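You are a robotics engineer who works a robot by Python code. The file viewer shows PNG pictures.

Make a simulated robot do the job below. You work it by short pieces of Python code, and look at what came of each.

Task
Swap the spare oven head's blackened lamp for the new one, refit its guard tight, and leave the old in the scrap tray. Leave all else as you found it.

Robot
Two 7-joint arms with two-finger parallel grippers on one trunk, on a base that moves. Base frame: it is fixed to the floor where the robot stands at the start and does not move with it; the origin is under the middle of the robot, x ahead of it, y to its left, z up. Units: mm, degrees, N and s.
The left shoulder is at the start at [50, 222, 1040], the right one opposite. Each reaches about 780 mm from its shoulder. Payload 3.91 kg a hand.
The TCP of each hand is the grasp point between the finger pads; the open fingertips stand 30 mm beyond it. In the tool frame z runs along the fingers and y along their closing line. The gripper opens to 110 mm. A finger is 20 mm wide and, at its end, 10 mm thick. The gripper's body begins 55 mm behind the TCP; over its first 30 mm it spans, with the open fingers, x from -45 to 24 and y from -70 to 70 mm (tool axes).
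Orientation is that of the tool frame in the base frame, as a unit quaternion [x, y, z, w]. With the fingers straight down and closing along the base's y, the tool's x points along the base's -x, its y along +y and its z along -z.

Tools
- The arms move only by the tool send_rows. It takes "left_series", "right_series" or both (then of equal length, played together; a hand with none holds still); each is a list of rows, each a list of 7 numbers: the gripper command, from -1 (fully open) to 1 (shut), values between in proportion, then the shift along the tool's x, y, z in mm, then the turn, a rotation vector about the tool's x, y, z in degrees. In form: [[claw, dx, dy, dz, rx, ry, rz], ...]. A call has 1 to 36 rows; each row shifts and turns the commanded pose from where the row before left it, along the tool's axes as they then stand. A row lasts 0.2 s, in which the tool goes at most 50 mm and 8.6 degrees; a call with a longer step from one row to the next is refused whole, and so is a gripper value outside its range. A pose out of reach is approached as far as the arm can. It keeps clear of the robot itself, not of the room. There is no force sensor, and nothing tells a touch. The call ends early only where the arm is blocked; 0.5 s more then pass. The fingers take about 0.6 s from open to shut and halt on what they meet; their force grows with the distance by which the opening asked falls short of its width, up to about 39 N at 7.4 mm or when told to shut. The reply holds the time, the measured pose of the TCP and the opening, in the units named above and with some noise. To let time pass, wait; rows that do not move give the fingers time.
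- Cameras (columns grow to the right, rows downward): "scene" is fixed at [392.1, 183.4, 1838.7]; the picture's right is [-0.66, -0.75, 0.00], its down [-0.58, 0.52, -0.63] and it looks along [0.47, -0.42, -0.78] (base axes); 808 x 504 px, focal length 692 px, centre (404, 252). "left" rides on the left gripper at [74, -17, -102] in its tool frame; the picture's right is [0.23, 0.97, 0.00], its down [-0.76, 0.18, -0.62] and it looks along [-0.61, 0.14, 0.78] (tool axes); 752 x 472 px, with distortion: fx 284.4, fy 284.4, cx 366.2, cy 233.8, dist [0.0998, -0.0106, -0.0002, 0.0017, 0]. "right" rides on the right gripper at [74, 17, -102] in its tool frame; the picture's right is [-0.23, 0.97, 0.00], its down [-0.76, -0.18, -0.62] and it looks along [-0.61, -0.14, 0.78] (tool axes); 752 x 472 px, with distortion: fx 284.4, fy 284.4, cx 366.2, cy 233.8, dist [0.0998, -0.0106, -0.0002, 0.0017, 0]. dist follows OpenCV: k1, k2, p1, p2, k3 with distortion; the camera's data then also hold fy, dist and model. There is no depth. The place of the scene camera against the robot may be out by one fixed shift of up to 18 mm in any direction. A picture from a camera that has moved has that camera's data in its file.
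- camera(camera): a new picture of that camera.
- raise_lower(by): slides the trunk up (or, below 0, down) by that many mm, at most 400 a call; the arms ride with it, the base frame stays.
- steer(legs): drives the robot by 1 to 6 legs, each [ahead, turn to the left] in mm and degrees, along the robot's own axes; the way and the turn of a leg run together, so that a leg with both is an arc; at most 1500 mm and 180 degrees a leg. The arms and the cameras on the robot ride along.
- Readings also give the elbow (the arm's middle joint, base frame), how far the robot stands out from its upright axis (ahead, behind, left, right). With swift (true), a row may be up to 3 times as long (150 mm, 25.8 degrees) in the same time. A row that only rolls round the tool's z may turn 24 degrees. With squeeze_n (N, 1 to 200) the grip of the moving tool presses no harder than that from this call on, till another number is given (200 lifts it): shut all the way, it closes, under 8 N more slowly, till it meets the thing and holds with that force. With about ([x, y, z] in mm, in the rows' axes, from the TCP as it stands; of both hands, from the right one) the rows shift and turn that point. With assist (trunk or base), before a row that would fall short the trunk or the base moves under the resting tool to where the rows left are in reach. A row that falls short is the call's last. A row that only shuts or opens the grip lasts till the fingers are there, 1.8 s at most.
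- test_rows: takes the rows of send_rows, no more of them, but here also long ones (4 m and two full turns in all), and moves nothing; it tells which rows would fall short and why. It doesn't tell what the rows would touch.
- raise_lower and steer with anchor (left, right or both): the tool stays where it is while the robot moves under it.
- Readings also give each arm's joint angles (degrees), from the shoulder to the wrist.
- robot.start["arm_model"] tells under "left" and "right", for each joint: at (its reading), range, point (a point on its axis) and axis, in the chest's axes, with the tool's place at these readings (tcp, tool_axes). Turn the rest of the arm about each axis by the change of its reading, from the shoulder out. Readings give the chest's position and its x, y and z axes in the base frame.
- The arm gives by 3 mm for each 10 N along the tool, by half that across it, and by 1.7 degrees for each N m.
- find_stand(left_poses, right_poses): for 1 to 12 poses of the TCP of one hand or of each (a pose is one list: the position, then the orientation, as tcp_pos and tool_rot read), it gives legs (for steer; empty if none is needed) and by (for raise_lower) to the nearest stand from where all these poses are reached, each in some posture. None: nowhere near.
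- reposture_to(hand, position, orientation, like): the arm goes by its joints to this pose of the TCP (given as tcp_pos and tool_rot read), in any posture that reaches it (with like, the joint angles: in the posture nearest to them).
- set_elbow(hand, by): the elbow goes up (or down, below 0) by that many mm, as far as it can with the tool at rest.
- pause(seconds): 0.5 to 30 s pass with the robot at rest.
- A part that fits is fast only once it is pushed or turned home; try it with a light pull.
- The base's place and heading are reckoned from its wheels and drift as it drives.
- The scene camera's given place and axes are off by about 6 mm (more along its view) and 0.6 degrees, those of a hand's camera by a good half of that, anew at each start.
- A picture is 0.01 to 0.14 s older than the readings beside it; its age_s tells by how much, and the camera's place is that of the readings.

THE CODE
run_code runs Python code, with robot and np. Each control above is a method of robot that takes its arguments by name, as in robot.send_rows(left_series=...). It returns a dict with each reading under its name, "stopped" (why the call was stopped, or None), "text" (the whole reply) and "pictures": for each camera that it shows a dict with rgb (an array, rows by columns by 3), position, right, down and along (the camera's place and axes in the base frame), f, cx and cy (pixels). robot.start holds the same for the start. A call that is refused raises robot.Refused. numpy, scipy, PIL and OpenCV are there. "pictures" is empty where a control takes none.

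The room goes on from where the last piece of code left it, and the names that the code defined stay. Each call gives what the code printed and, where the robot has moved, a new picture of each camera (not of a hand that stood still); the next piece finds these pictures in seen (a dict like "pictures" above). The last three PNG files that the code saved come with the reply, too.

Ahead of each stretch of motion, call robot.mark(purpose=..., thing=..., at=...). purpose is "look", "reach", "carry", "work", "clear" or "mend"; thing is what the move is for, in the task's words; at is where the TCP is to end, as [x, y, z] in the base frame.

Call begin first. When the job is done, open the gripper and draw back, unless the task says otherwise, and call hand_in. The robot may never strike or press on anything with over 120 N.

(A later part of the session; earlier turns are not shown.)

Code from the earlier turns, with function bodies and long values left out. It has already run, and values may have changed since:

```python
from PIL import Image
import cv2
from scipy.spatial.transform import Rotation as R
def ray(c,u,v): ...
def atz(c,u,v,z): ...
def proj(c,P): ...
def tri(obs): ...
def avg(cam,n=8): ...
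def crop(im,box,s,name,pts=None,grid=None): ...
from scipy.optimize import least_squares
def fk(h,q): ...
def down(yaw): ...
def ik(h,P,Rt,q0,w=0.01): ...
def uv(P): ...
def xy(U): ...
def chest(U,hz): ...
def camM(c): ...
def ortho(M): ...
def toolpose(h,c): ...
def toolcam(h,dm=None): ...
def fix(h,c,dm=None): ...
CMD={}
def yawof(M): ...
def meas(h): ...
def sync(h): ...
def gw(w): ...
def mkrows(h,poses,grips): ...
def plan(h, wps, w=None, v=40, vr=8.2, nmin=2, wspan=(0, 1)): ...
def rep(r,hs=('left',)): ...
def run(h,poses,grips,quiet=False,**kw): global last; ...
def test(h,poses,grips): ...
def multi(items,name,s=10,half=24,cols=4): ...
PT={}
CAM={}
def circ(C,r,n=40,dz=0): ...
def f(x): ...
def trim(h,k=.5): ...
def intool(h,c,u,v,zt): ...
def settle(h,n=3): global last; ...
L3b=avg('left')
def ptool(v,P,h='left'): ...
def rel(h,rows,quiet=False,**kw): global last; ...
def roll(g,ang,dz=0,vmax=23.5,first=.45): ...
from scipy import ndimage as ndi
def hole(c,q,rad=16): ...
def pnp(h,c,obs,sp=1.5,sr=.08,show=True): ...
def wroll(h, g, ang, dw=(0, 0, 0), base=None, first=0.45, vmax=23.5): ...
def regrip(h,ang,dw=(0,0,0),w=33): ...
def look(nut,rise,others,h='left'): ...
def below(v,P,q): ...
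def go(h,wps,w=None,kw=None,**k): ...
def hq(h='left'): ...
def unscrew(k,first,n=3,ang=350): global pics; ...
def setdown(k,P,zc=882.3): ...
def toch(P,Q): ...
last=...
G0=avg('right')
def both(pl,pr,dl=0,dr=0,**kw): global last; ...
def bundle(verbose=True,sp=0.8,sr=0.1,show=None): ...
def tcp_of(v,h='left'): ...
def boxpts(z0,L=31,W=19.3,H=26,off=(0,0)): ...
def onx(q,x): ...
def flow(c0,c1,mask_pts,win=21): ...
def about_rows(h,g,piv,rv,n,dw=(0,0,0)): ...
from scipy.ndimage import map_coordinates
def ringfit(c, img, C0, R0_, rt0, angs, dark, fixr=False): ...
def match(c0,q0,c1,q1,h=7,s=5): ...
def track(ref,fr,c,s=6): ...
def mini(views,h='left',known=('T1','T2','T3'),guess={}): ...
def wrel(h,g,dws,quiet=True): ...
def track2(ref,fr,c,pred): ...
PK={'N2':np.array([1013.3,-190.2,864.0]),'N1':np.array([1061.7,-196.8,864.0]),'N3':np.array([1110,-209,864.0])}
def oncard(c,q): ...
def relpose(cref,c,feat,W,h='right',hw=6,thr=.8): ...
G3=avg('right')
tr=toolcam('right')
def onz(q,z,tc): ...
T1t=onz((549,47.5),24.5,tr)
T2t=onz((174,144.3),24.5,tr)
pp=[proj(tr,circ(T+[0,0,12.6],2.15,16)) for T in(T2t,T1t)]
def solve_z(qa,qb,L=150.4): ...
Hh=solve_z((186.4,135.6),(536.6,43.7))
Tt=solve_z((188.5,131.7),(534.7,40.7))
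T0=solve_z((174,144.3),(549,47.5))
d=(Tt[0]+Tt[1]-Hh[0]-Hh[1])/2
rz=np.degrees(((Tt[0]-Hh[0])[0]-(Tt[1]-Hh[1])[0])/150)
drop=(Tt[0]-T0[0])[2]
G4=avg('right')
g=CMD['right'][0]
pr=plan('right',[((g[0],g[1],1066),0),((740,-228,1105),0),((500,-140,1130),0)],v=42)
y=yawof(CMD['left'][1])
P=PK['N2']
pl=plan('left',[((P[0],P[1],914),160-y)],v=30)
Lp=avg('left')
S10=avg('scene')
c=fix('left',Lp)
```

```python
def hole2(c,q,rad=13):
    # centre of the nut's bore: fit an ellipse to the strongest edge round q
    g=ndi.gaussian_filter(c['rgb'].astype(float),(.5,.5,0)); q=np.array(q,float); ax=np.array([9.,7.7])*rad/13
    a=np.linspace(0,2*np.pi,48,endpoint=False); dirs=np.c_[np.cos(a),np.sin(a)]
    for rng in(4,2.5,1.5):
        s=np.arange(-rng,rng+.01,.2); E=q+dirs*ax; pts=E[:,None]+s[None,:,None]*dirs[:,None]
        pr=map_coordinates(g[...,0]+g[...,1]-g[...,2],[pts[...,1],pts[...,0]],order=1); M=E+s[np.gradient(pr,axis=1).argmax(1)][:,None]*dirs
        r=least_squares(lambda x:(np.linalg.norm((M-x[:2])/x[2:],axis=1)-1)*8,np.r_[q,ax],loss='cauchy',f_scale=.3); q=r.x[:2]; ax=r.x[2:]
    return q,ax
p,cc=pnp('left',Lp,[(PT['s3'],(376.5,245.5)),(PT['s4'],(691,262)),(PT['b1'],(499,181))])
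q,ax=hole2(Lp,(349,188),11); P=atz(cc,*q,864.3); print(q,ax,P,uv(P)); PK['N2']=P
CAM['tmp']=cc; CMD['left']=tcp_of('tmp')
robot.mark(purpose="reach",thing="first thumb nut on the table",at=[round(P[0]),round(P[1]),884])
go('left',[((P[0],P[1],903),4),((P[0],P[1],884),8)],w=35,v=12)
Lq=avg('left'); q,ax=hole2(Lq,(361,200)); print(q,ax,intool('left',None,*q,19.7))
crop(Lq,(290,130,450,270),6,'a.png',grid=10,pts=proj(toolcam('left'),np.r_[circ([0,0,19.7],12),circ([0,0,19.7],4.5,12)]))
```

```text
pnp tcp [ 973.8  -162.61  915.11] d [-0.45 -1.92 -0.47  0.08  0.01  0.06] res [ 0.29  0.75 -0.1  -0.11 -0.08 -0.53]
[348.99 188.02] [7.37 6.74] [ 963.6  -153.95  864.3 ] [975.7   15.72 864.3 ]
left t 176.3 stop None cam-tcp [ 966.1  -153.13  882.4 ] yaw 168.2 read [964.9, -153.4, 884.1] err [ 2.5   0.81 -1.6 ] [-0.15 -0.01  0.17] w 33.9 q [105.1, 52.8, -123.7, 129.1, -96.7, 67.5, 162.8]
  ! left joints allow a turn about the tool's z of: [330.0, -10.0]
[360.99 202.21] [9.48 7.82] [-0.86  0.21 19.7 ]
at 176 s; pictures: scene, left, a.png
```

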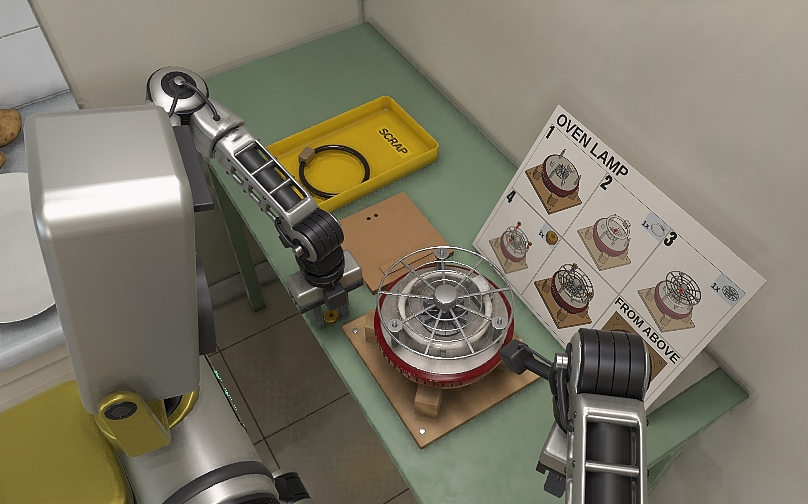

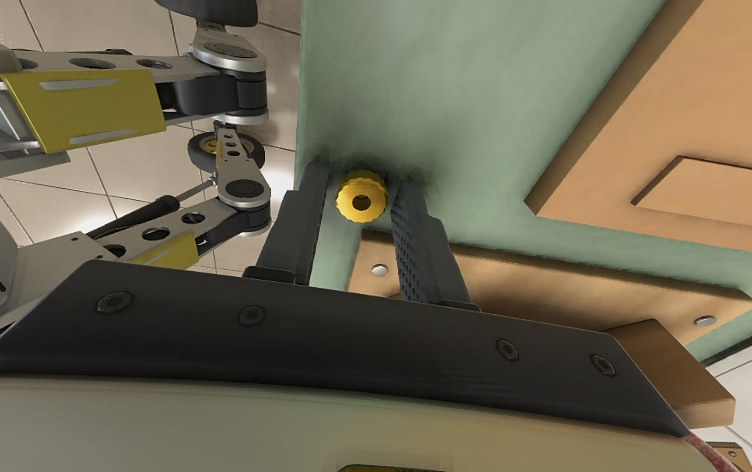

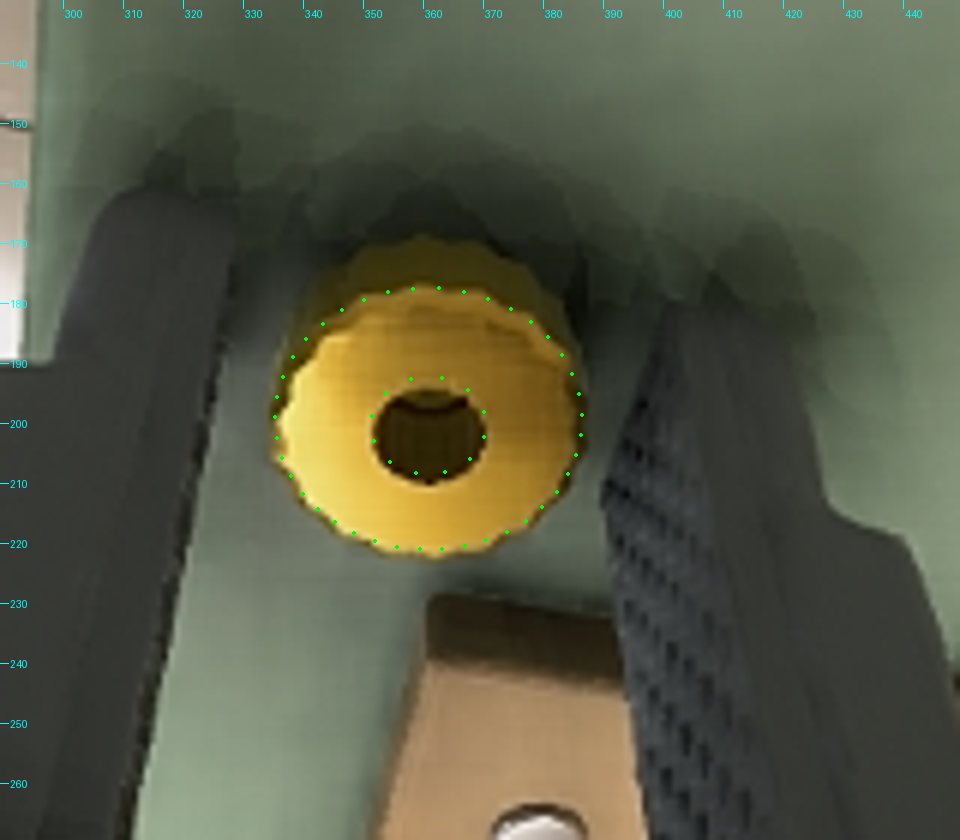

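```python
p,cc=pnp('left',Lq,[(PT['s3'],(379,269.7)),(PT['s4'],(705,321)),(PT['b1'],(537,217)),(PK['N2'],q)])
zt=np.clip(p[2]-864.3,18.5,20.5); e=intool('left',None,*q,zt); print(e)
rel('left',[[gw(30),e[0],e[1],0,0,0,0],[1,0,0,0,0,0,0]],quiet=True)
c=avg('left',4); qg,ax=hole2(c,(361,200)); NT=intool('left',None,*qg,zt); print(qg,NT,last['left_width'])
T=PT['T2']; robot.mark(purpose="carry",thing="first thumb nut to the near stud",at=[809,-163,1040])
CMD['left']=(p+CMD['left'][1].apply([e[0],e[1],0]),CMD['left'][1]); p=CMD['left'][0]; dy=186-yawof(CMD['left'][1])
go('left',[((p[0]+2,p[1],930),0),((p[0]-3,p[1],1040),dy*.2),((900,-158,1084),dy*.6),((T[0],T[1],1074),dy)],v=38)
Ls=avg('left'); c=fix('left',Ls)
crop(Ls,(310,110,420,230),9,'a.png',grid=5,pts=proj(c,np.r_[circ(T,2.15,12),circ([T[0],T[1],1001.3],12)]))
```

```text
pnp tcp [ 964.26 -153.85  883.23] d [-1.84 -0.72  0.83  0.12  0.11  0.19] res [ 0.64  1.61  0.02  0.27 -0.63 -1.95  0.11  0.42]
[-0.38  0.11 18.93]
[361.09 201.25] [ 0.15  0.04 18.93] 23.4
left t 179.4 stop None cam-tcp [ 811.61 -161.98 1074.41] yaw -173.8 read [811.2, -161.8, 1074.0] err [2.31 1.17 0.41] [-0.21  0.09  0.21] w 23.4 q [140.4, 16.4, -123.7, 108.2, -45.4, 66.5, 173.0]
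  ! left joints allow a turn about the tool's z of: [360.0, -20.0]
at 179 s; pictures: scene, left, a.png
```

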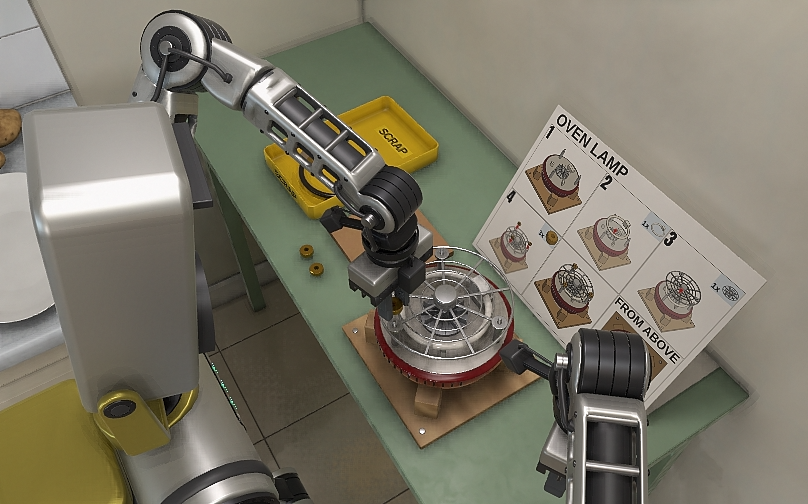

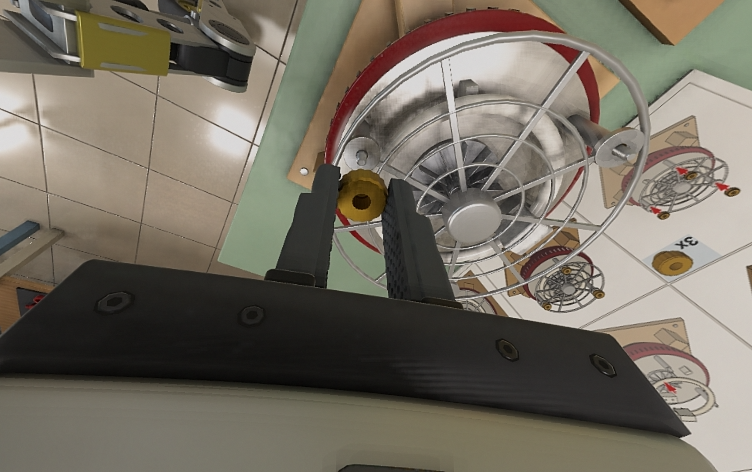

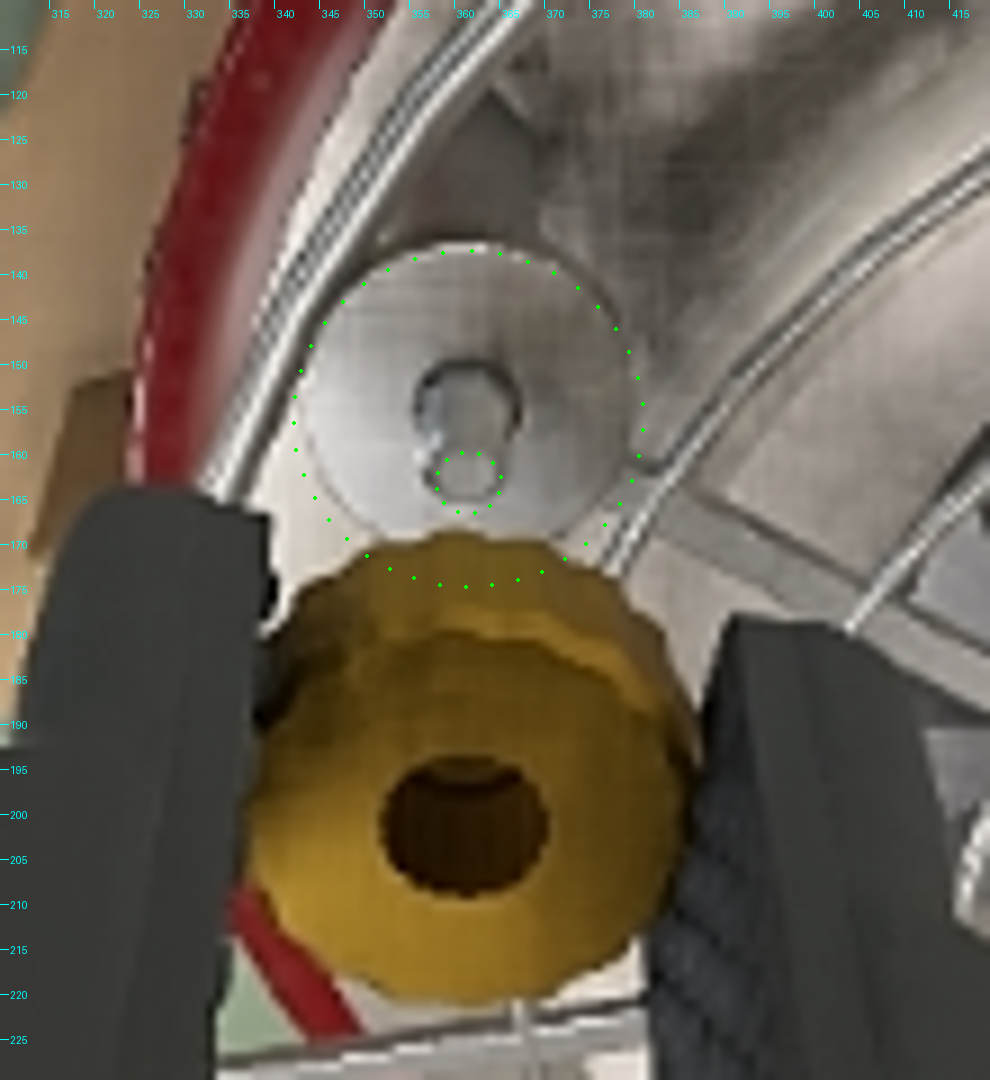

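```python
multi([(Ls,proj(c,PT['T1']),proj(c,circ(PT['T1'],2.15,10))),(Ls,proj(c,PT['s2']),proj(c,circ(PT['s2'],5,10))),(Ls,(361,160))],'a.png',half=16,s=14)
print(proj(c,PT['T1']),proj(c,PT['s2']),proj(c,PT['T2']))
```

```text
[629.01 157.35] [304.38 172.1 ] [361.58 163.17]
at 179 s; pictures: a.png
```

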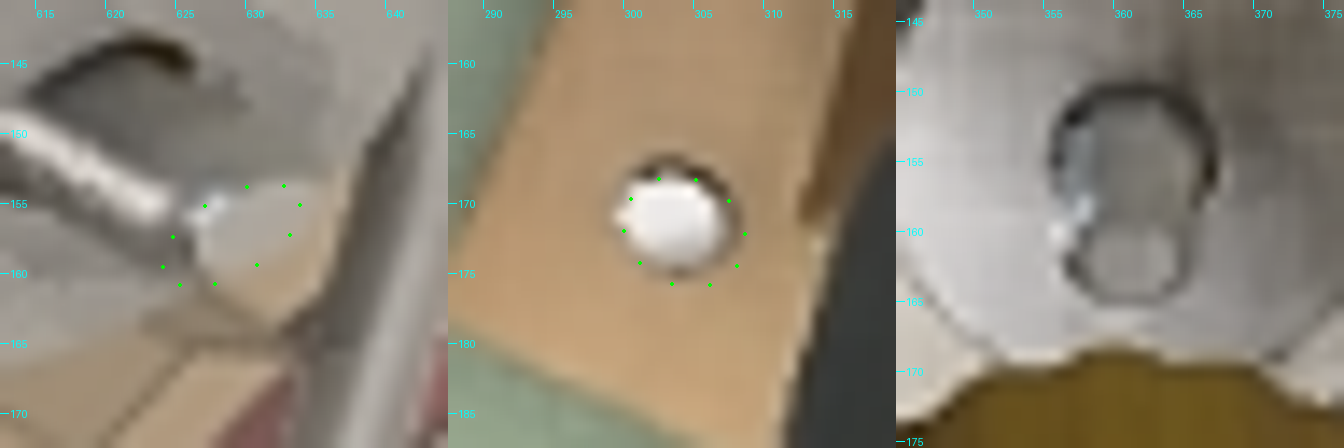

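```python
p,cc=pnp('left',Ls,[(PT['T1'],(631,156.6)),(PT['s2'],(303.7,171.1)),(PT['T2'],(361.2,162.3))])
CAM['tmp']=cc; CMD['left']=tcp_of('tmp'); print(ptool('tmp',T))
go('left',[((T[0],T[1],1056),-4),((T[0],T[1],1046.5),-5)],v=10)
Lt=avg('left'); c=fix('left',Lt)
multi([(Lt,proj(c,PT['T1']),proj(c,circ(PT['T1'],2.15,10))),(Lt,proj(c,PT['s2']),proj(c,circ(PT['s2'],5,10)))],'b.png',half=16,s=14)
crop(Lt,(310,120,420,230),9,'a.png',grid=5,pts=proj(toolcam('left'),np.r_[circ([0,0,45.2],11.5),circ([0,0,36.7],2.15,10)]))
print(proj(c,PT['T1']),proj(c,PT['s2']))
```

```text
pnp tcp [ 810.74 -162.54 1073.42] d [-0.87 -0.56 -0.99 -0.01  0.05  0.05] res [-0.04 -0.1   0.16  0.37 -0.04 -0.08]
[-1.31  0.21 63.55]
left t 180.5 stop None cam-tcp [ 808.76 -164.11 1047.39] yaw -178.8 read [809.5, -163.5, 1047.1] err [-0.53 -0.96  0.89] [-0.01 -0.17 -0.11] w 23.4 q [137.1, 15.7, -124.7, 109.4, -48.7, 63.5, 170.0]
  ! left joints allow a turn about the tool's z of: [360.0, -30.0]
[693.77 147.92] [307.13 186.53]
at 181 s; pictures: scene, left, b.png, a.png
```

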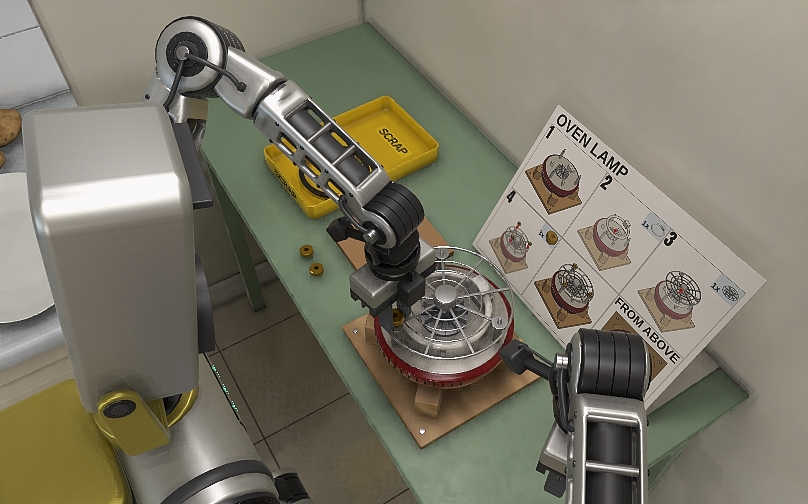

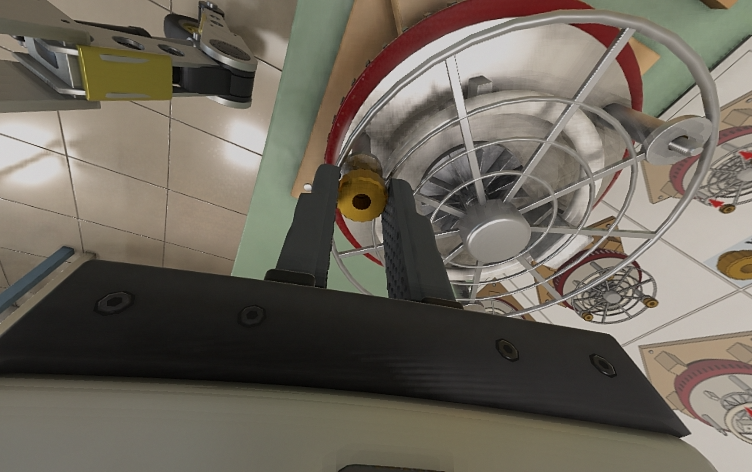

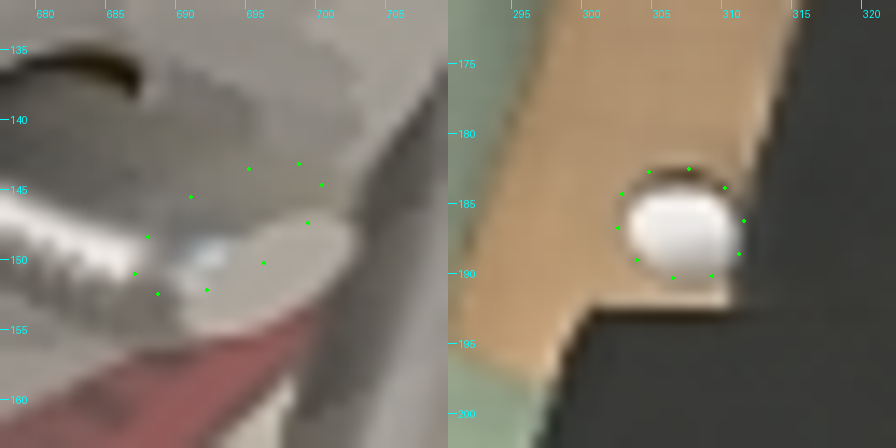

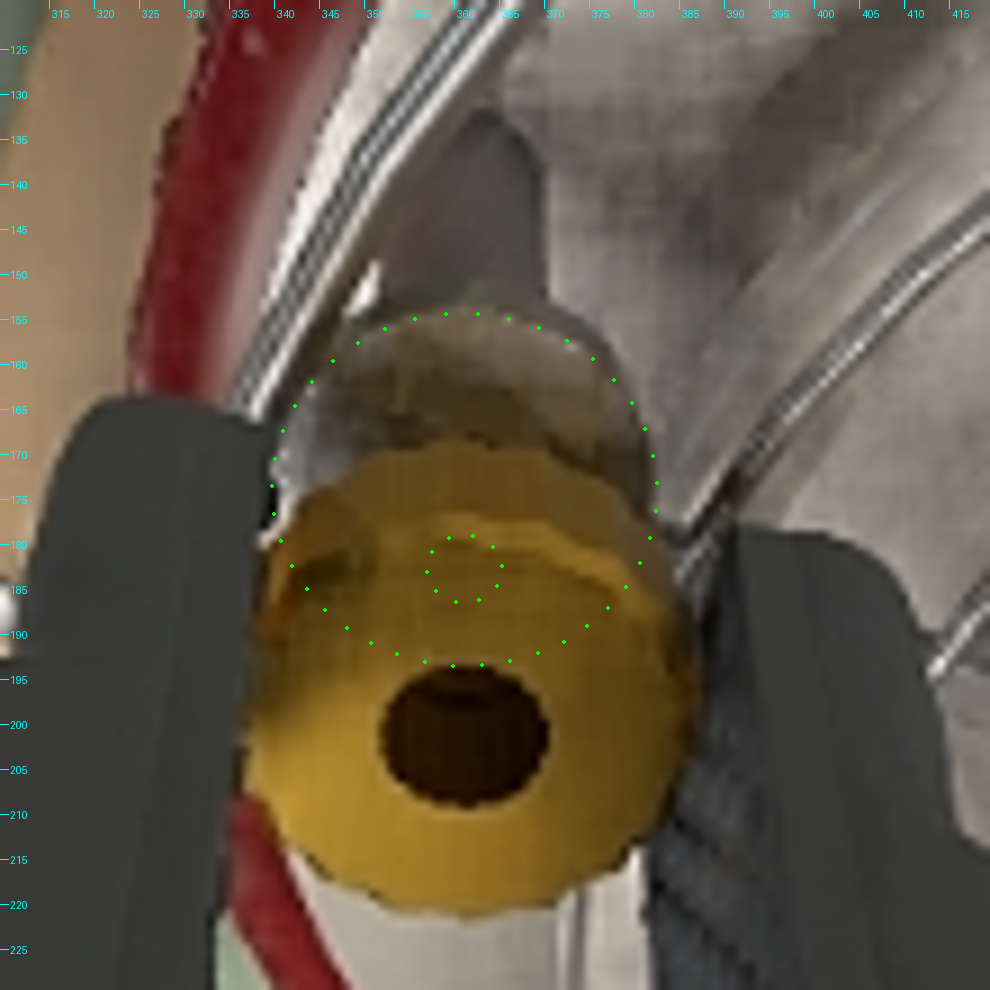

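```python
pnp('left',Lt,[(PT['T1'],(696.7,151.2)),(PT['s2'],(307.2,186.8))])
robot.mark(purpose="work",thing="near thumb nut (screw down)",at=[809,-163,1036])
rel('left',[[1,0,0,4,0,0,0],[1,0,0,3,0,0,0],[1,0,0,1.8,0,0,0]],quiet=True)
def hq(h='left'):
    c=avg(h,4); q=hole2(c,(361,200))[0]
    p=toolpose(h,c)[0]; m=(p+np.array(last[h+'_tcp_pos']))/2
    return c,q,m
ca,q,m=hq(); print(q,m-PT['N2'])
rel('left',roll(1,343,1.0))
cb,q,m=hq(); print(q,m-PT['N2'])
multi([(ca,(362,192)),(cb,(362,192))],'a.png',half=45,s=7,cols=2)
multi([(x,proj(fix('left',x),PT['T1']),proj(fix('left',x),circ(PT['T1'],2.15,10))) for x in(ca,cb)],'b.png',half=16,s=14)
```

```text
pnp tcp [ 809.24 -163.67 1045.93] d [ 0.48  0.44 -1.46  0.02  0.08  0.09] res [-0.04 -0.24  0.08  0.51]
[361.17 200.94] [ 0.99 -0.01 23.14]
left t 184.9 stop None cam-tcp [ 809.41 -163.63 1038.39] yaw -161.5 read [810.7, -163.2, 1039.5] err [ 0.12 -0.48  1.69] [ 0.09 -0.22  0.24] w 22.9 q [101.1, 25.1, -86.5, 110.0, -77.7, 94.3, -156.3]
  ! left joints allow a turn about the tool's z of: [10.0, -360.0]
[361.17 200.97] [ 0.73 -0.27 21.57]
at 185 s; pictures: scene, left, a.png, b.png
```

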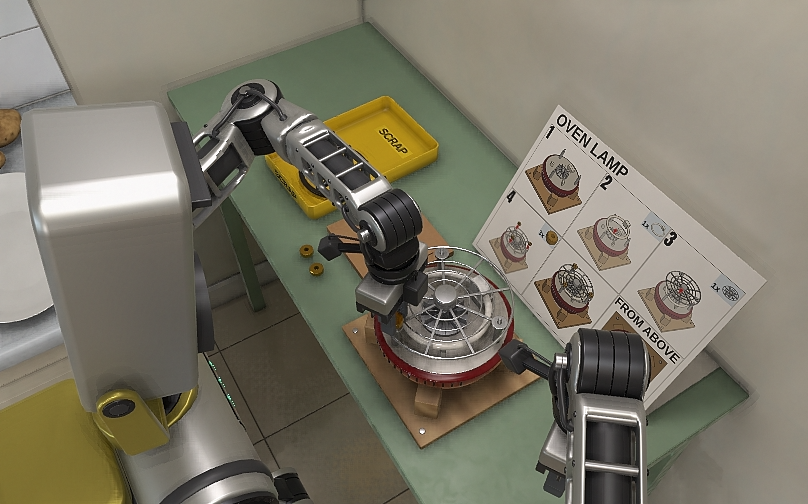

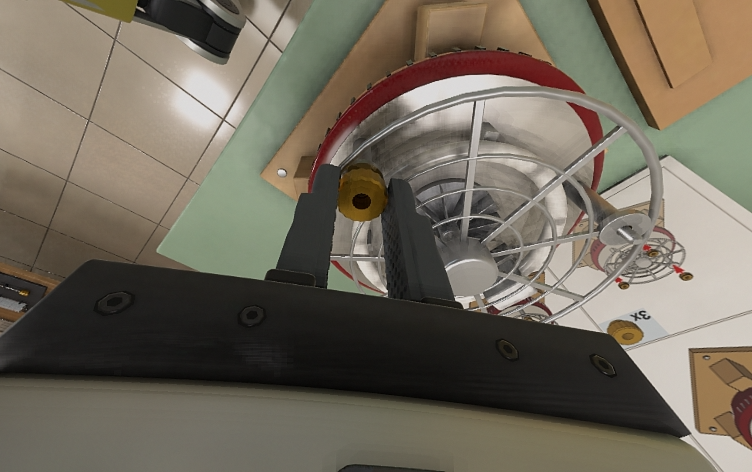

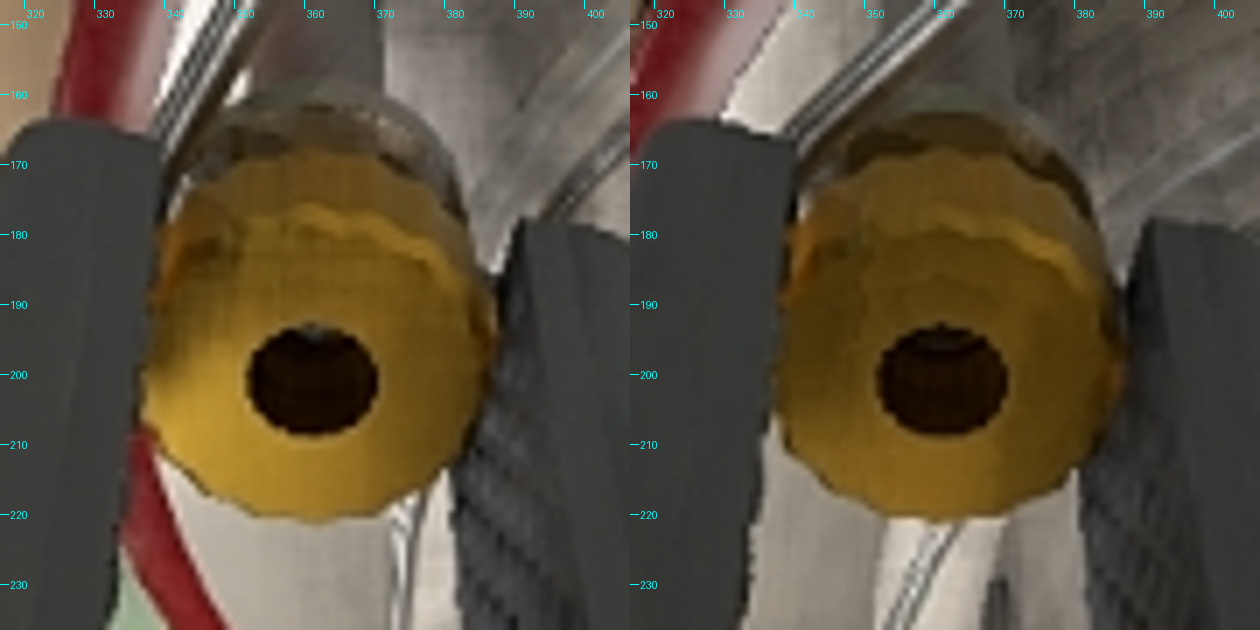

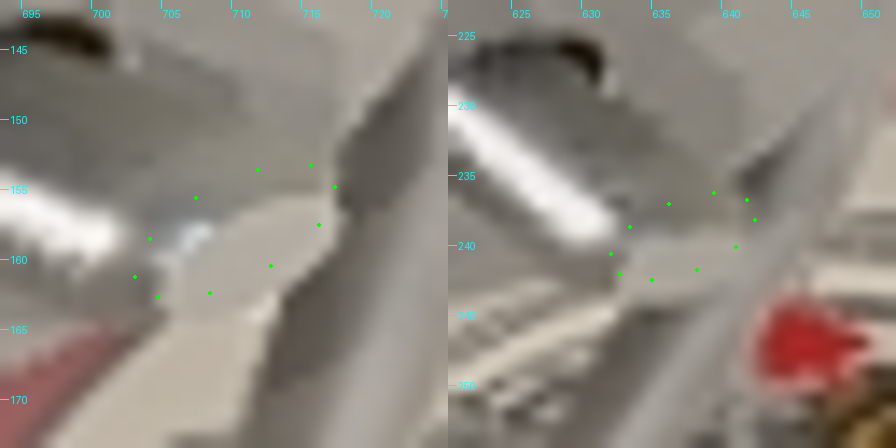

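```python
def rise(c,nut,obs,q=None):
    q=hole2(c,(361,200))[0] if q is None else q
    c0=fix('left',c); p,M=toolpose('left',c)
    def cam(d):
        o=dict(c0); Q=R.from_rotvec(np.radians(d[3:6])); o['position']=p+d[:3]+Q.apply(c0['position']-p)
        for k in('right','down','along'): o[k]=Q.apply(c0[k])
        return o
    def f(d):
        o=cam(d); return np.r_[np.concatenate([(proj(o,P)-u)/.3 for P,u in obs+[(PT[nut]+[0,0,d[6]],q)]]),d[:3]/1.2,d[3:6]/.06,d[6]/5]
    s=least_squares(f,np.zeros(7)); return round(s.x[6],2),p+s.x[:3]
print(rise(ca,'N2',[(PT['T1'],(711.5,159.6))]),rise(cb,'N2',[(PT['T1'],(638,241.5)),(PT['s2'],(281.3,173))]))
def bore(cs,name):
    out=[]
    for c in cs:
        q=hole2(c,(361,200))[0]; g=cv2.getRectSubPix(c['rgb'],(25,25),tuple(map(float,q))).astype(float)
        g=np.clip(g/90,0,1)**.7*255; out.append(cv2.resize(g.astype(np.uint8),None,fx=12,fy=12,interpolation=cv2.INTER_CUBIC))
    Image.fromarray(np.hstack(out)).save(name)
bore([L3b,ca,cb],'a.png')
```

```text
(np.float64(1.11), array([ 810.09, -162.91, 1039.32])) (np.float64(0.2), array([ 809.77, -162.78, 1037.97]))
at 185 s; pictures: a.png
```

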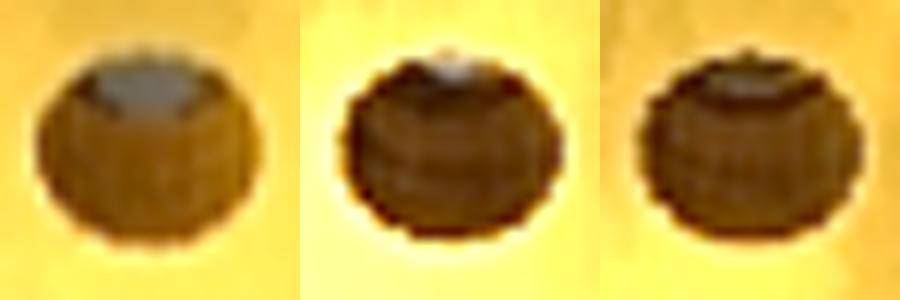

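```python
def lobes(c,zt=19.3,n=None):
    t=toolcam('left'); q=hole2(c,(361,200))[0]; C=intool('left',None,*q,zt)
    a=np.radians(np.arange(125,236,1.)); rr=np.arange(10,13.6,.1)
    P=C+np.stack([np.outer(np.cos(a),rr),np.outer(np.sin(a),rr),np.full((len(a),len(rr)),1.0)],-1)
    u=proj(t,P.reshape(-1,3)); im=c['rgb'].astype(float); Y=(im[...,0]+im[...,1])/2-im[...,2]
    v=map_coordinates(Y,[u[:,1],u[:,0]],order=1).reshape(len(a),-1)
    lo=v[:,-4:].mean(1,keepdims=True); hi=v[:,:4].mean(1,keepdims=True); r=np.clip((v-lo)/(hi-lo+1e-6),0,1).sum(1)*.1+10
    r=r-np.polyval(np.polyfit(a,r,3),a); w=np.hanning(len(a))
    if n is None: return {k:round(abs((r*w*np.exp(-1j*k*a)).sum())/w.sum()*2,3) for k in range(12,28,2)}
    z=(r*w*np.exp(-1j*n*a)).sum()/w.sum()*2; return round(float(-np.degrees(np.angle(z))/n),1),round(abs(z),2)
print(lobes(ca),lobes(cb),lobes(L3b,22.5),sep='\n')
def screw(k,n,ang=343,dw=(0,0,0)):
    cs=[]
    for i in range(n):
        rel('left',regrip('left',-ang,dw if i==0 else (0,0,0)),quiet=True)
        c,q,m=hq(); cs.append(c); print('grip',q,m-PT[k],last['left_width'],lobes(c,n=18),lobes(c,n=20))
        assert abs(q[1]-200.5)<5 and last['left_width']>21
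        rel('left',roll(1,ang,.95),quiet=True)
        c,q,m=hq(); cs.append(c); print('end ',q,m-PT[k],last['left_width'],lobes(c,n=18),lobes(c,n=20),'yaw err %.1f'%((yawof(meas('left')[1])-yawof(CMD['left'][1])+180)%360-180))
    return cs
cs=screw('N2',2,dw=(0,0,1.5))
bore([L3b]+cs,'b.png'); multi([(x,(362,192)) for x in cs],'a.png',half=40,s=7,cols=2)
```

```text
{12: np.float64(0.017), 14: np.float64(0.019), 16: np.float64(0.073), 18: np.float64(0.112), 20: np.float64(0.104), 22: np.float64(0.059), 24: np.float64(0.018), 26: np.float64(0.005)}
{12: np.float64(0.025), 14: np.float64(0.023), 16: np.float64(0.072), 18: np.float64(0.115), 20: np.float64(0.11), 22: np.float64(0.067), 24: np.float64(0.026), 26: np.float64(0.011)}
{12: np.float64(0.02), 14: np.float64(0.038), 16: np.float64(0.091), 18: np.float64(0.123), 20: np.float64(0.102), 22: np.float64(0.048), 24: np.float64(0.006), 26: np.float64(0.008)}
grip [361.49 200.93] [-0.3   0.42 20.44] 23.6 (-9.7, np.float64(0.1)) (-9.0, np.float64(0.1))
end  [361.46 200.81] [-0.25  1.05 19.68] 23.5 (9.4, np.float64(0.11)) (8.5, np.float64(0.1)) yaw err 0.0
grip [361.74 199.87] [-0.86  0.05 19.56] 22.0 (-7.6, np.float64(0.12)) (-6.7, np.float64(0.11))
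end  [361.76 199.83] [-0.46  0.35 19.38] 22.0 (-7.5, np.float64(0.11)) (-6.5, np.float64(0.1)) yaw err -0.0
at 201 s; pictures: scene, left, b.png, a.png
```

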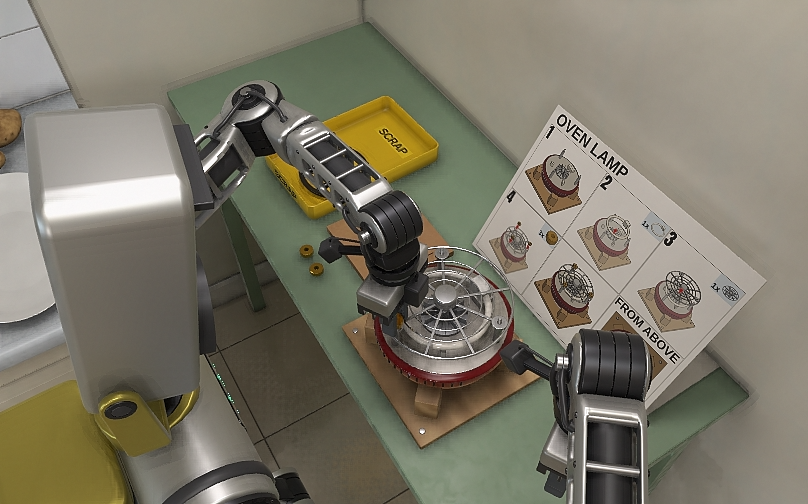

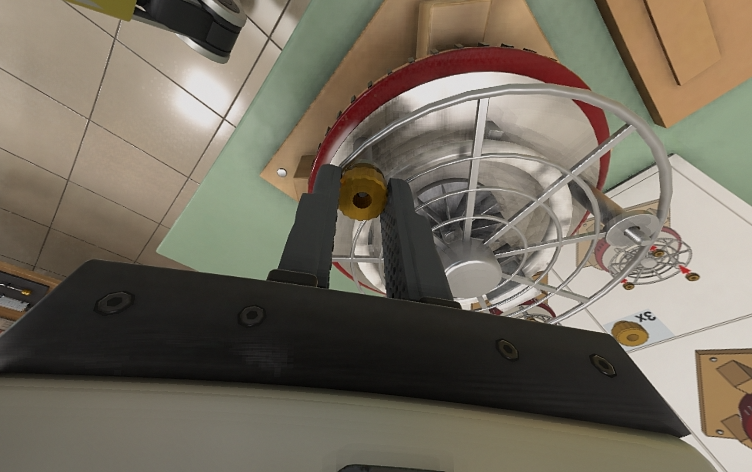

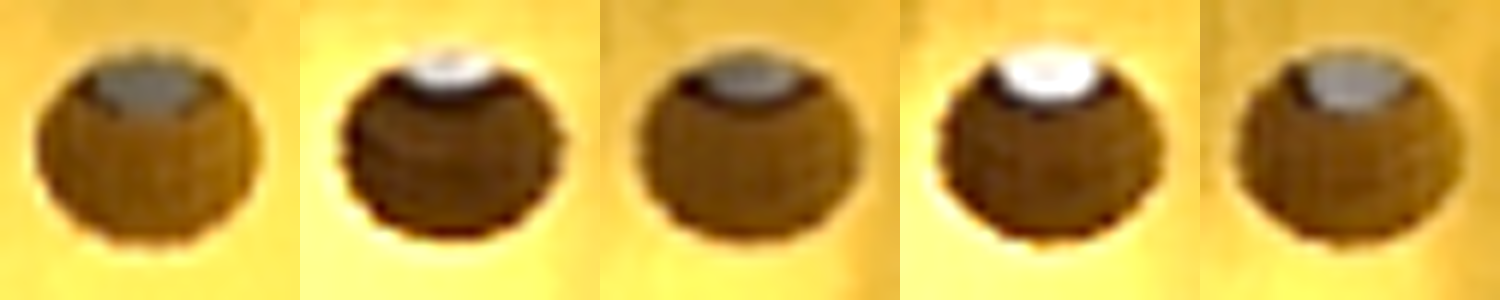

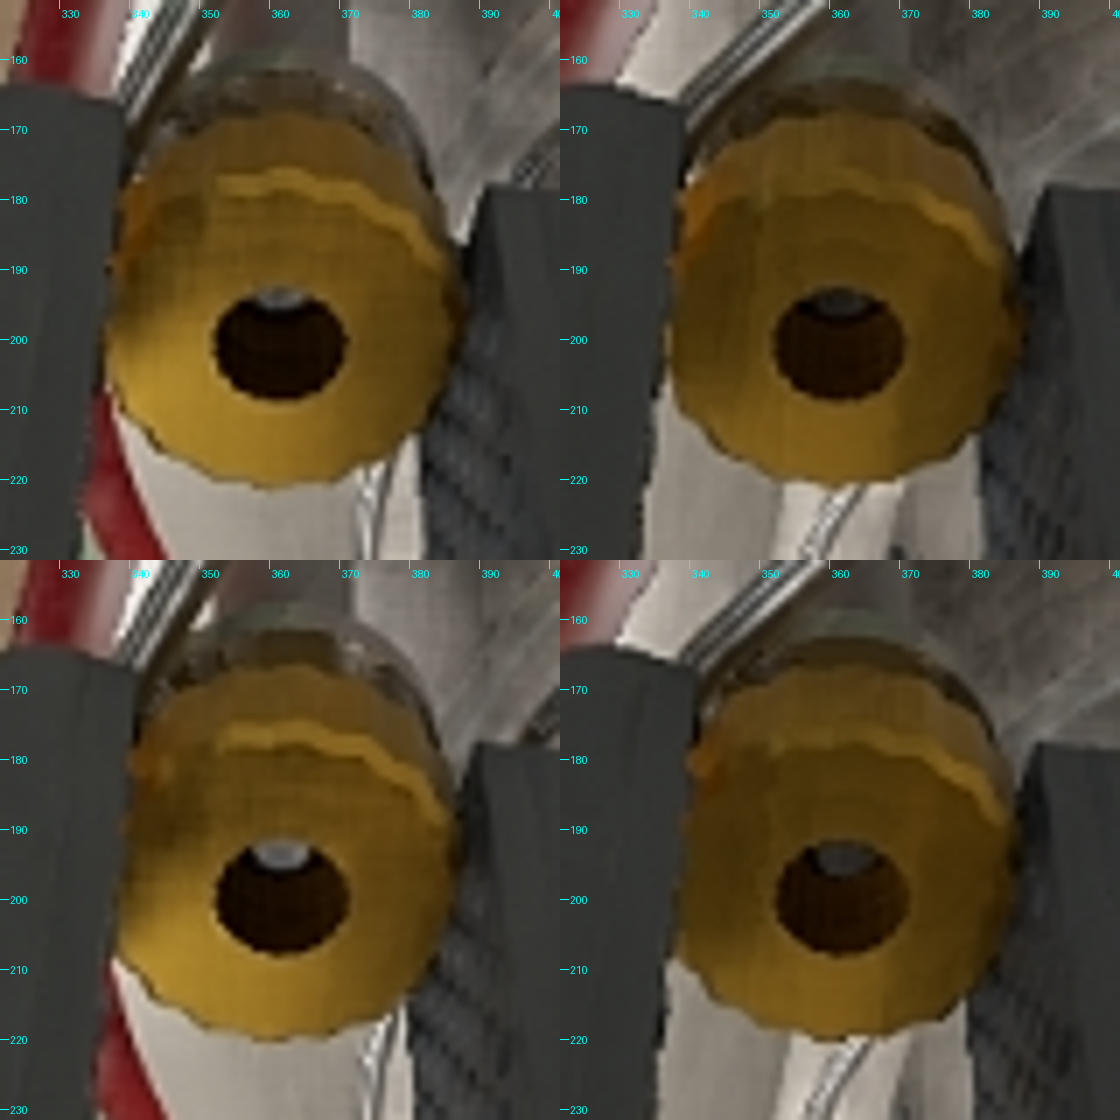

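```python
def yerr(): 
    a=(yawof(meas('left')[1])-yawof(CMD['left'][1])+180)%360-180
    b=(yawof(R.from_quat(last['left_tool_rot']))-yawof(CMD['left'][1])+180)%360-180
    return round((a+b)/2,2)
def tighten(k,back,first,step=33,dw=(0,0,0)):
    rel('left',regrip('left',-back,dw),quiet=True)
    c,q,m=hq(); cs=[c]; ph0=lobes(c,n=18)[0]; e0=yerr(); w0=last['left_width']; print('grip',q,m-PT[k],w0,ph0,e0)
    tot=0
    while tot+step<=back:
        a=first if tot==0 else step
        rel('left',roll(1,a,a/360) if a>48 else [[1,0,0,a/720,0,0,a/2]]*2,quiet=True); tot+=a
        c,q,m=hq(); cs.append(c); ph,am=lobes(c,n=18); e=yerr()
        dph=(ph-ph0+10)%20-10; print(tot,q,last['left_width'],'phase',round(dph,1),am,'twist',round(e-e0,2))
        if abs(dph)>3.5 or e-e0>.8: break
    return cs
cs=tighten('N2',300,47)
bore([L3b]+cs[-3:],'b.png'); multi([(x,(362,195)) for x in cs[-6:]],'a.png',half=36,s=7,cols=3)
```

```text
grip [   360.87 112285.  ] [ 0.48  0.62 19.44] 23.6 -2.9 0.22
47 [361.4  201.69] 23.6 phase -4.3 0.11 twist -0.05
at 206 s; pictures: scene, left, b.png, a.png
```

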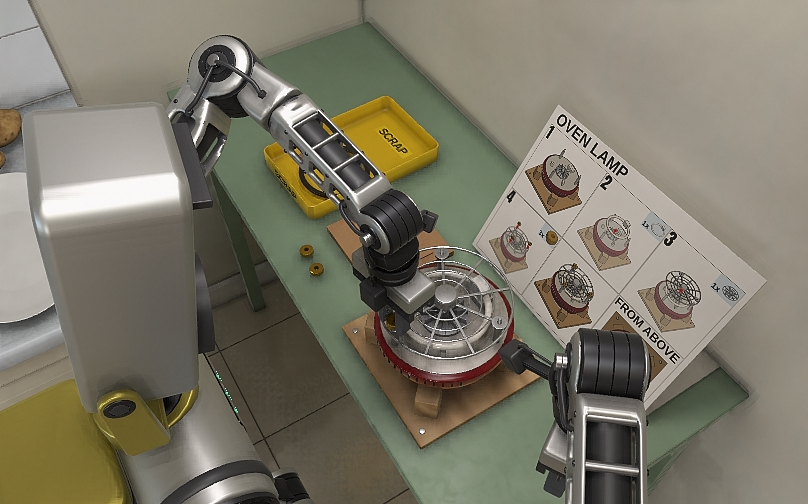

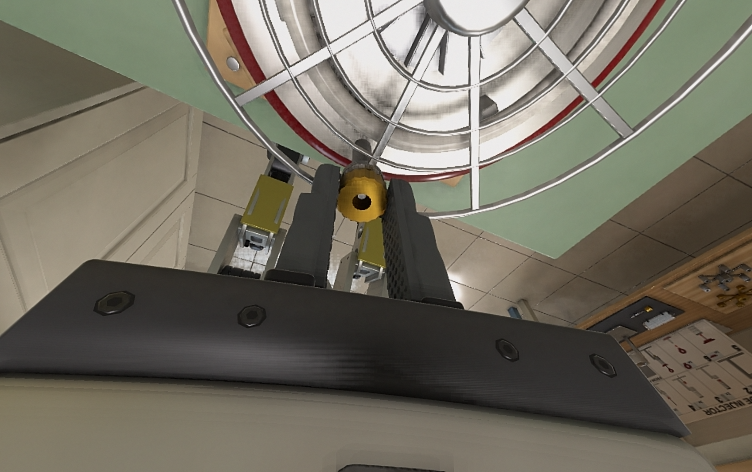

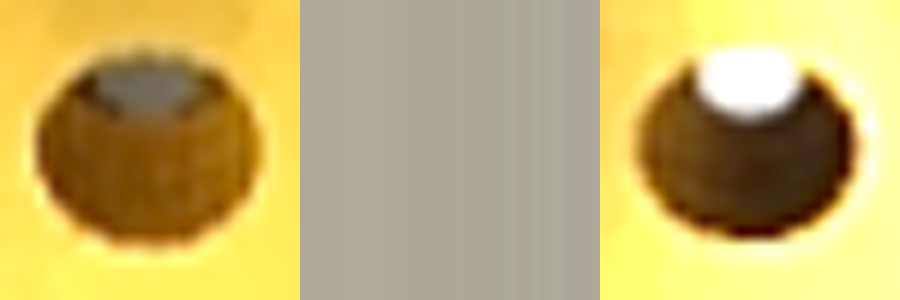

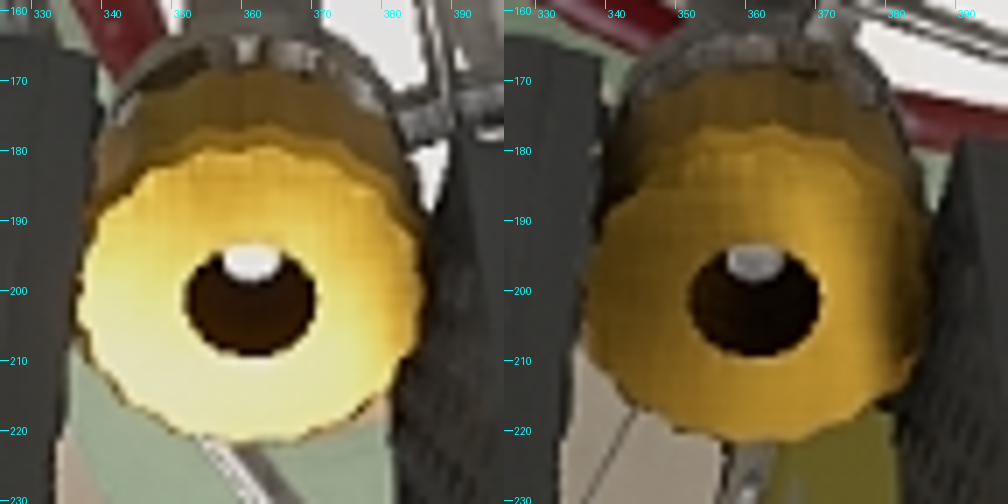

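```python
def hole2(c,q,rad=13):
    g=ndi.gaussian_filter(c['rgb'].astype(float),(.5,.5,0)); q=np.array(q,float); q0=q.copy(); ax=np.array([9.3,7.8])*rad/13; a0=ax.copy()
    a=np.radians(np.r_[np.arange(-30,211,6),np.arange(216,330,12)]); dirs=np.c_[np.cos(a),np.sin(a)]
    for rng in(4.5,2.5,1.2):
        s=np.arange(-rng,rng+.01,.2); E=q+dirs*ax; pts=E[:,None]+s[None,:,None]*dirs[:,None]
        pr=map_coordinates(g[...,0]+g[...,1],[pts[...,1],pts[...,0]],order=1); M=E+s[np.gradient(pr,axis=1).argmax(1)][:,None]*dirs
        r=least_squares(lambda x:np.r_[(np.linalg.norm((M-x[:2])/x[2:],axis=1)-1)*8,(x[2:]-a0)*3],np.r_[q,ax],loss='cauchy',f_scale=.3,bounds=(np.r_[q0-7,a0-.6],np.r_[q0+7,a0+.6])); q=r.x[:2]; ax=r.x[2:]
    return q,ax
for c in cs: print(hole2(c,(361,200)),lobes(c,n=18))
def turn_on(k,left,cs,e0,step=33):
    ph0=lobes(cs[-1],n=18)[0]; tot=0
    while tot+step<=left:
        rel('left',[[1,0,0,step/720,0,0,step/2]]*2,quiet=True); tot+=step
        c,q,m=hq(); cs.append(c); ph,am=lobes(c,n=18); e=yerr()
        dph=(ph-ph0+10)%20-10; print(tot,q,last['left_width'],'phase',round(dph,1),am,'twist',round(e-e0,2))
        if abs(dph)>3.5 or e-e0>.8: break
    return tot
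turn_on('N2',250,cs,.2)
bore([L3b]+cs[-3:],'b.png'); multi([(x,(362,195)) for x in cs[-6:]],'a.png',half=36,s=7,cols=3)
```

```text
(array([361.3, 201.6]), array([9.38, 7.84])) (-8.6, np.float64(0.16))
(array([361.29, 201.7 ]), array([9.41, 7.82])) (-7.5, np.float64(0.11))
33 [361.25 201.98] 23.5 phase -4.5 0.25 twist 0.48
at 207 s; pictures: scene, left, b.png, a.png
```

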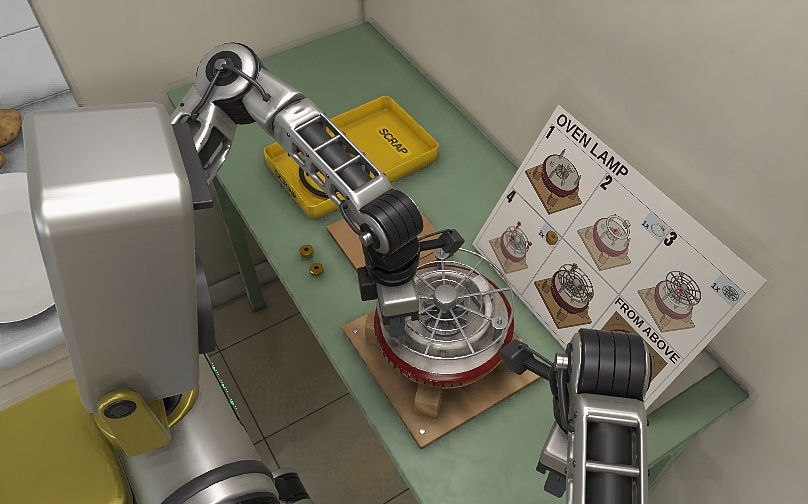

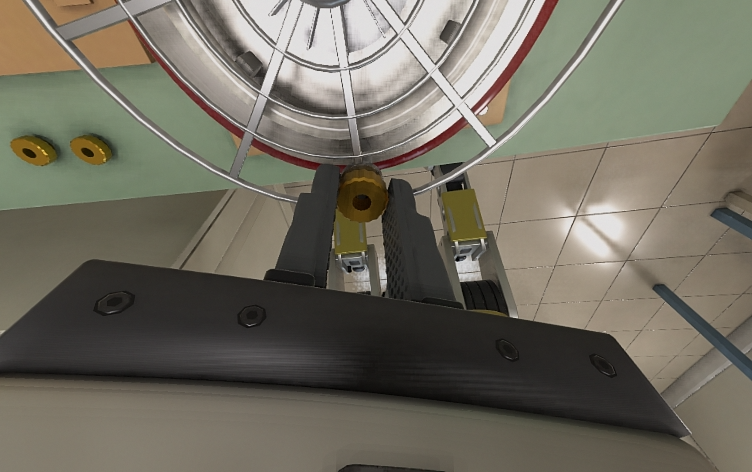

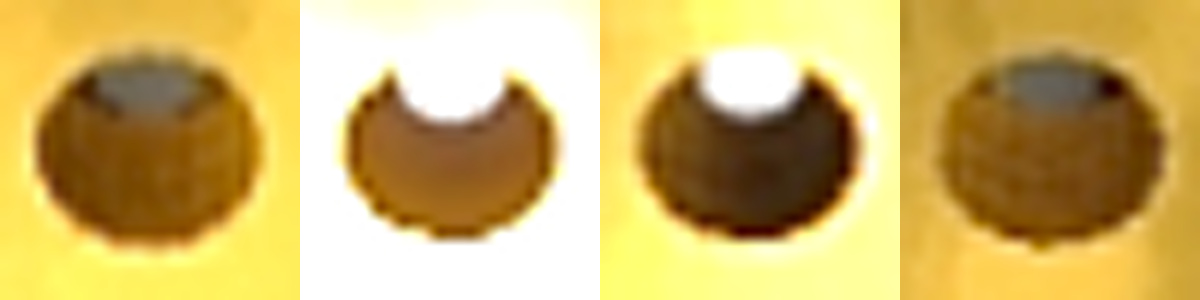

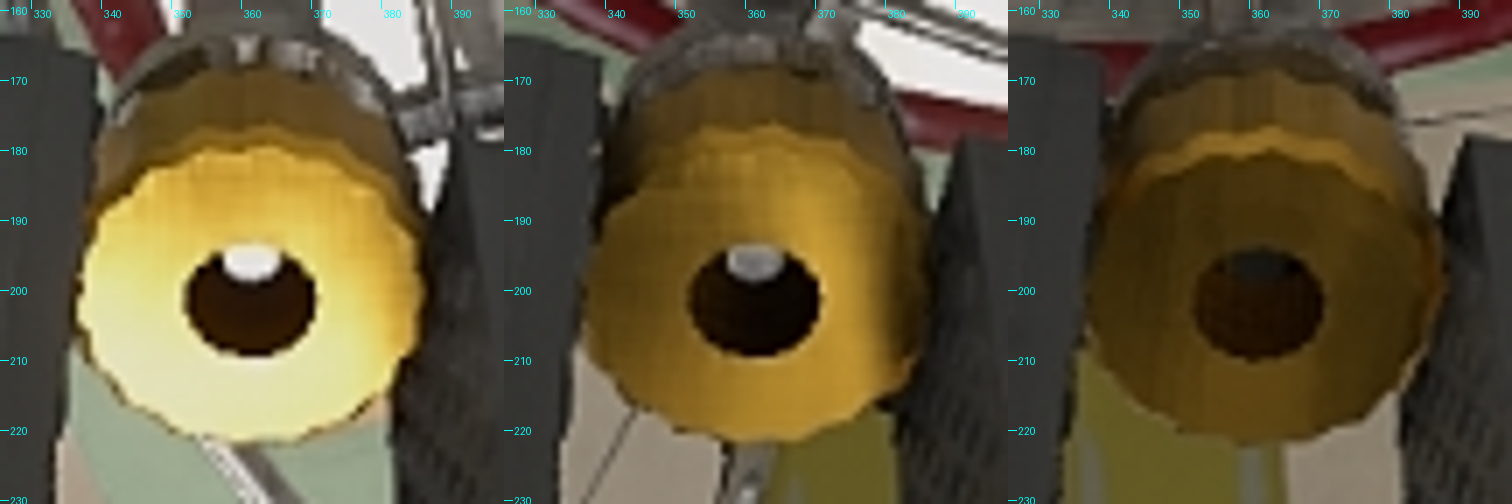

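```python
def unwrap(cs,name,zt=19.3):
    t=toolcam('left'); out=[]
    for c in cs:
        C=intool('left',None,*hole2(c,(361,200))[0],zt); a=np.radians(np.arange(-60,240,.2)); rr=np.arange(9,14.5,.05)
        P=C+np.stack([np.outer(rr,np.cos(a)),np.outer(rr,np.sin(a)),np.full((len(rr),len(a)),.5)],-1); u=proj(t,P.reshape(-1,3))
        im=np.stack([map_coordinates(c['rgb'][...,k].astype(float),[u[:,1],u[:,0]],order=3).reshape(len(rr),-1) for k in range(3)],-1)
        im=np.clip(im/np.percentile(im[...,0],90)*220,0,255); im[-6:,::100]=(0,255,255); im[:6,::100]=(0,255,255); out.append(im)
    Image.fromarray(np.vstack(out).astype(np.uint8)).save(name)
rel('left',[[1,0,0,0,0,0,15],[1,0,0,0,0,0,15]])
c,q,m=hq(); cs.append(c); print(q,lobes(c,n=18),yerr())
unwrap(cs,'b.png'); multi([(x,(362,195)) for x in cs[-3:]],'a.png',half=36,s=7,cols=3)
```

```text
left t 207.5 stop None cam-tcp [ 807.71 -163.94 1035.29] yaw 29.0 read [809.9, -162.6, 1037.3] err [-1.58 -0.79 -0.78] [-0.22 -0.18  0.75] w 22.5 q [115.5, 23.9, -102.4, 110.1, -68.6, 81.2, 30.5]
  ! left joints allow a turn about the tool's z of: [200.0, -180.0]
[360.98 202.31] (2.5, np.float64(0.11)) 0.84
at 207 s; pictures: scene, left, b.png, a.png
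```

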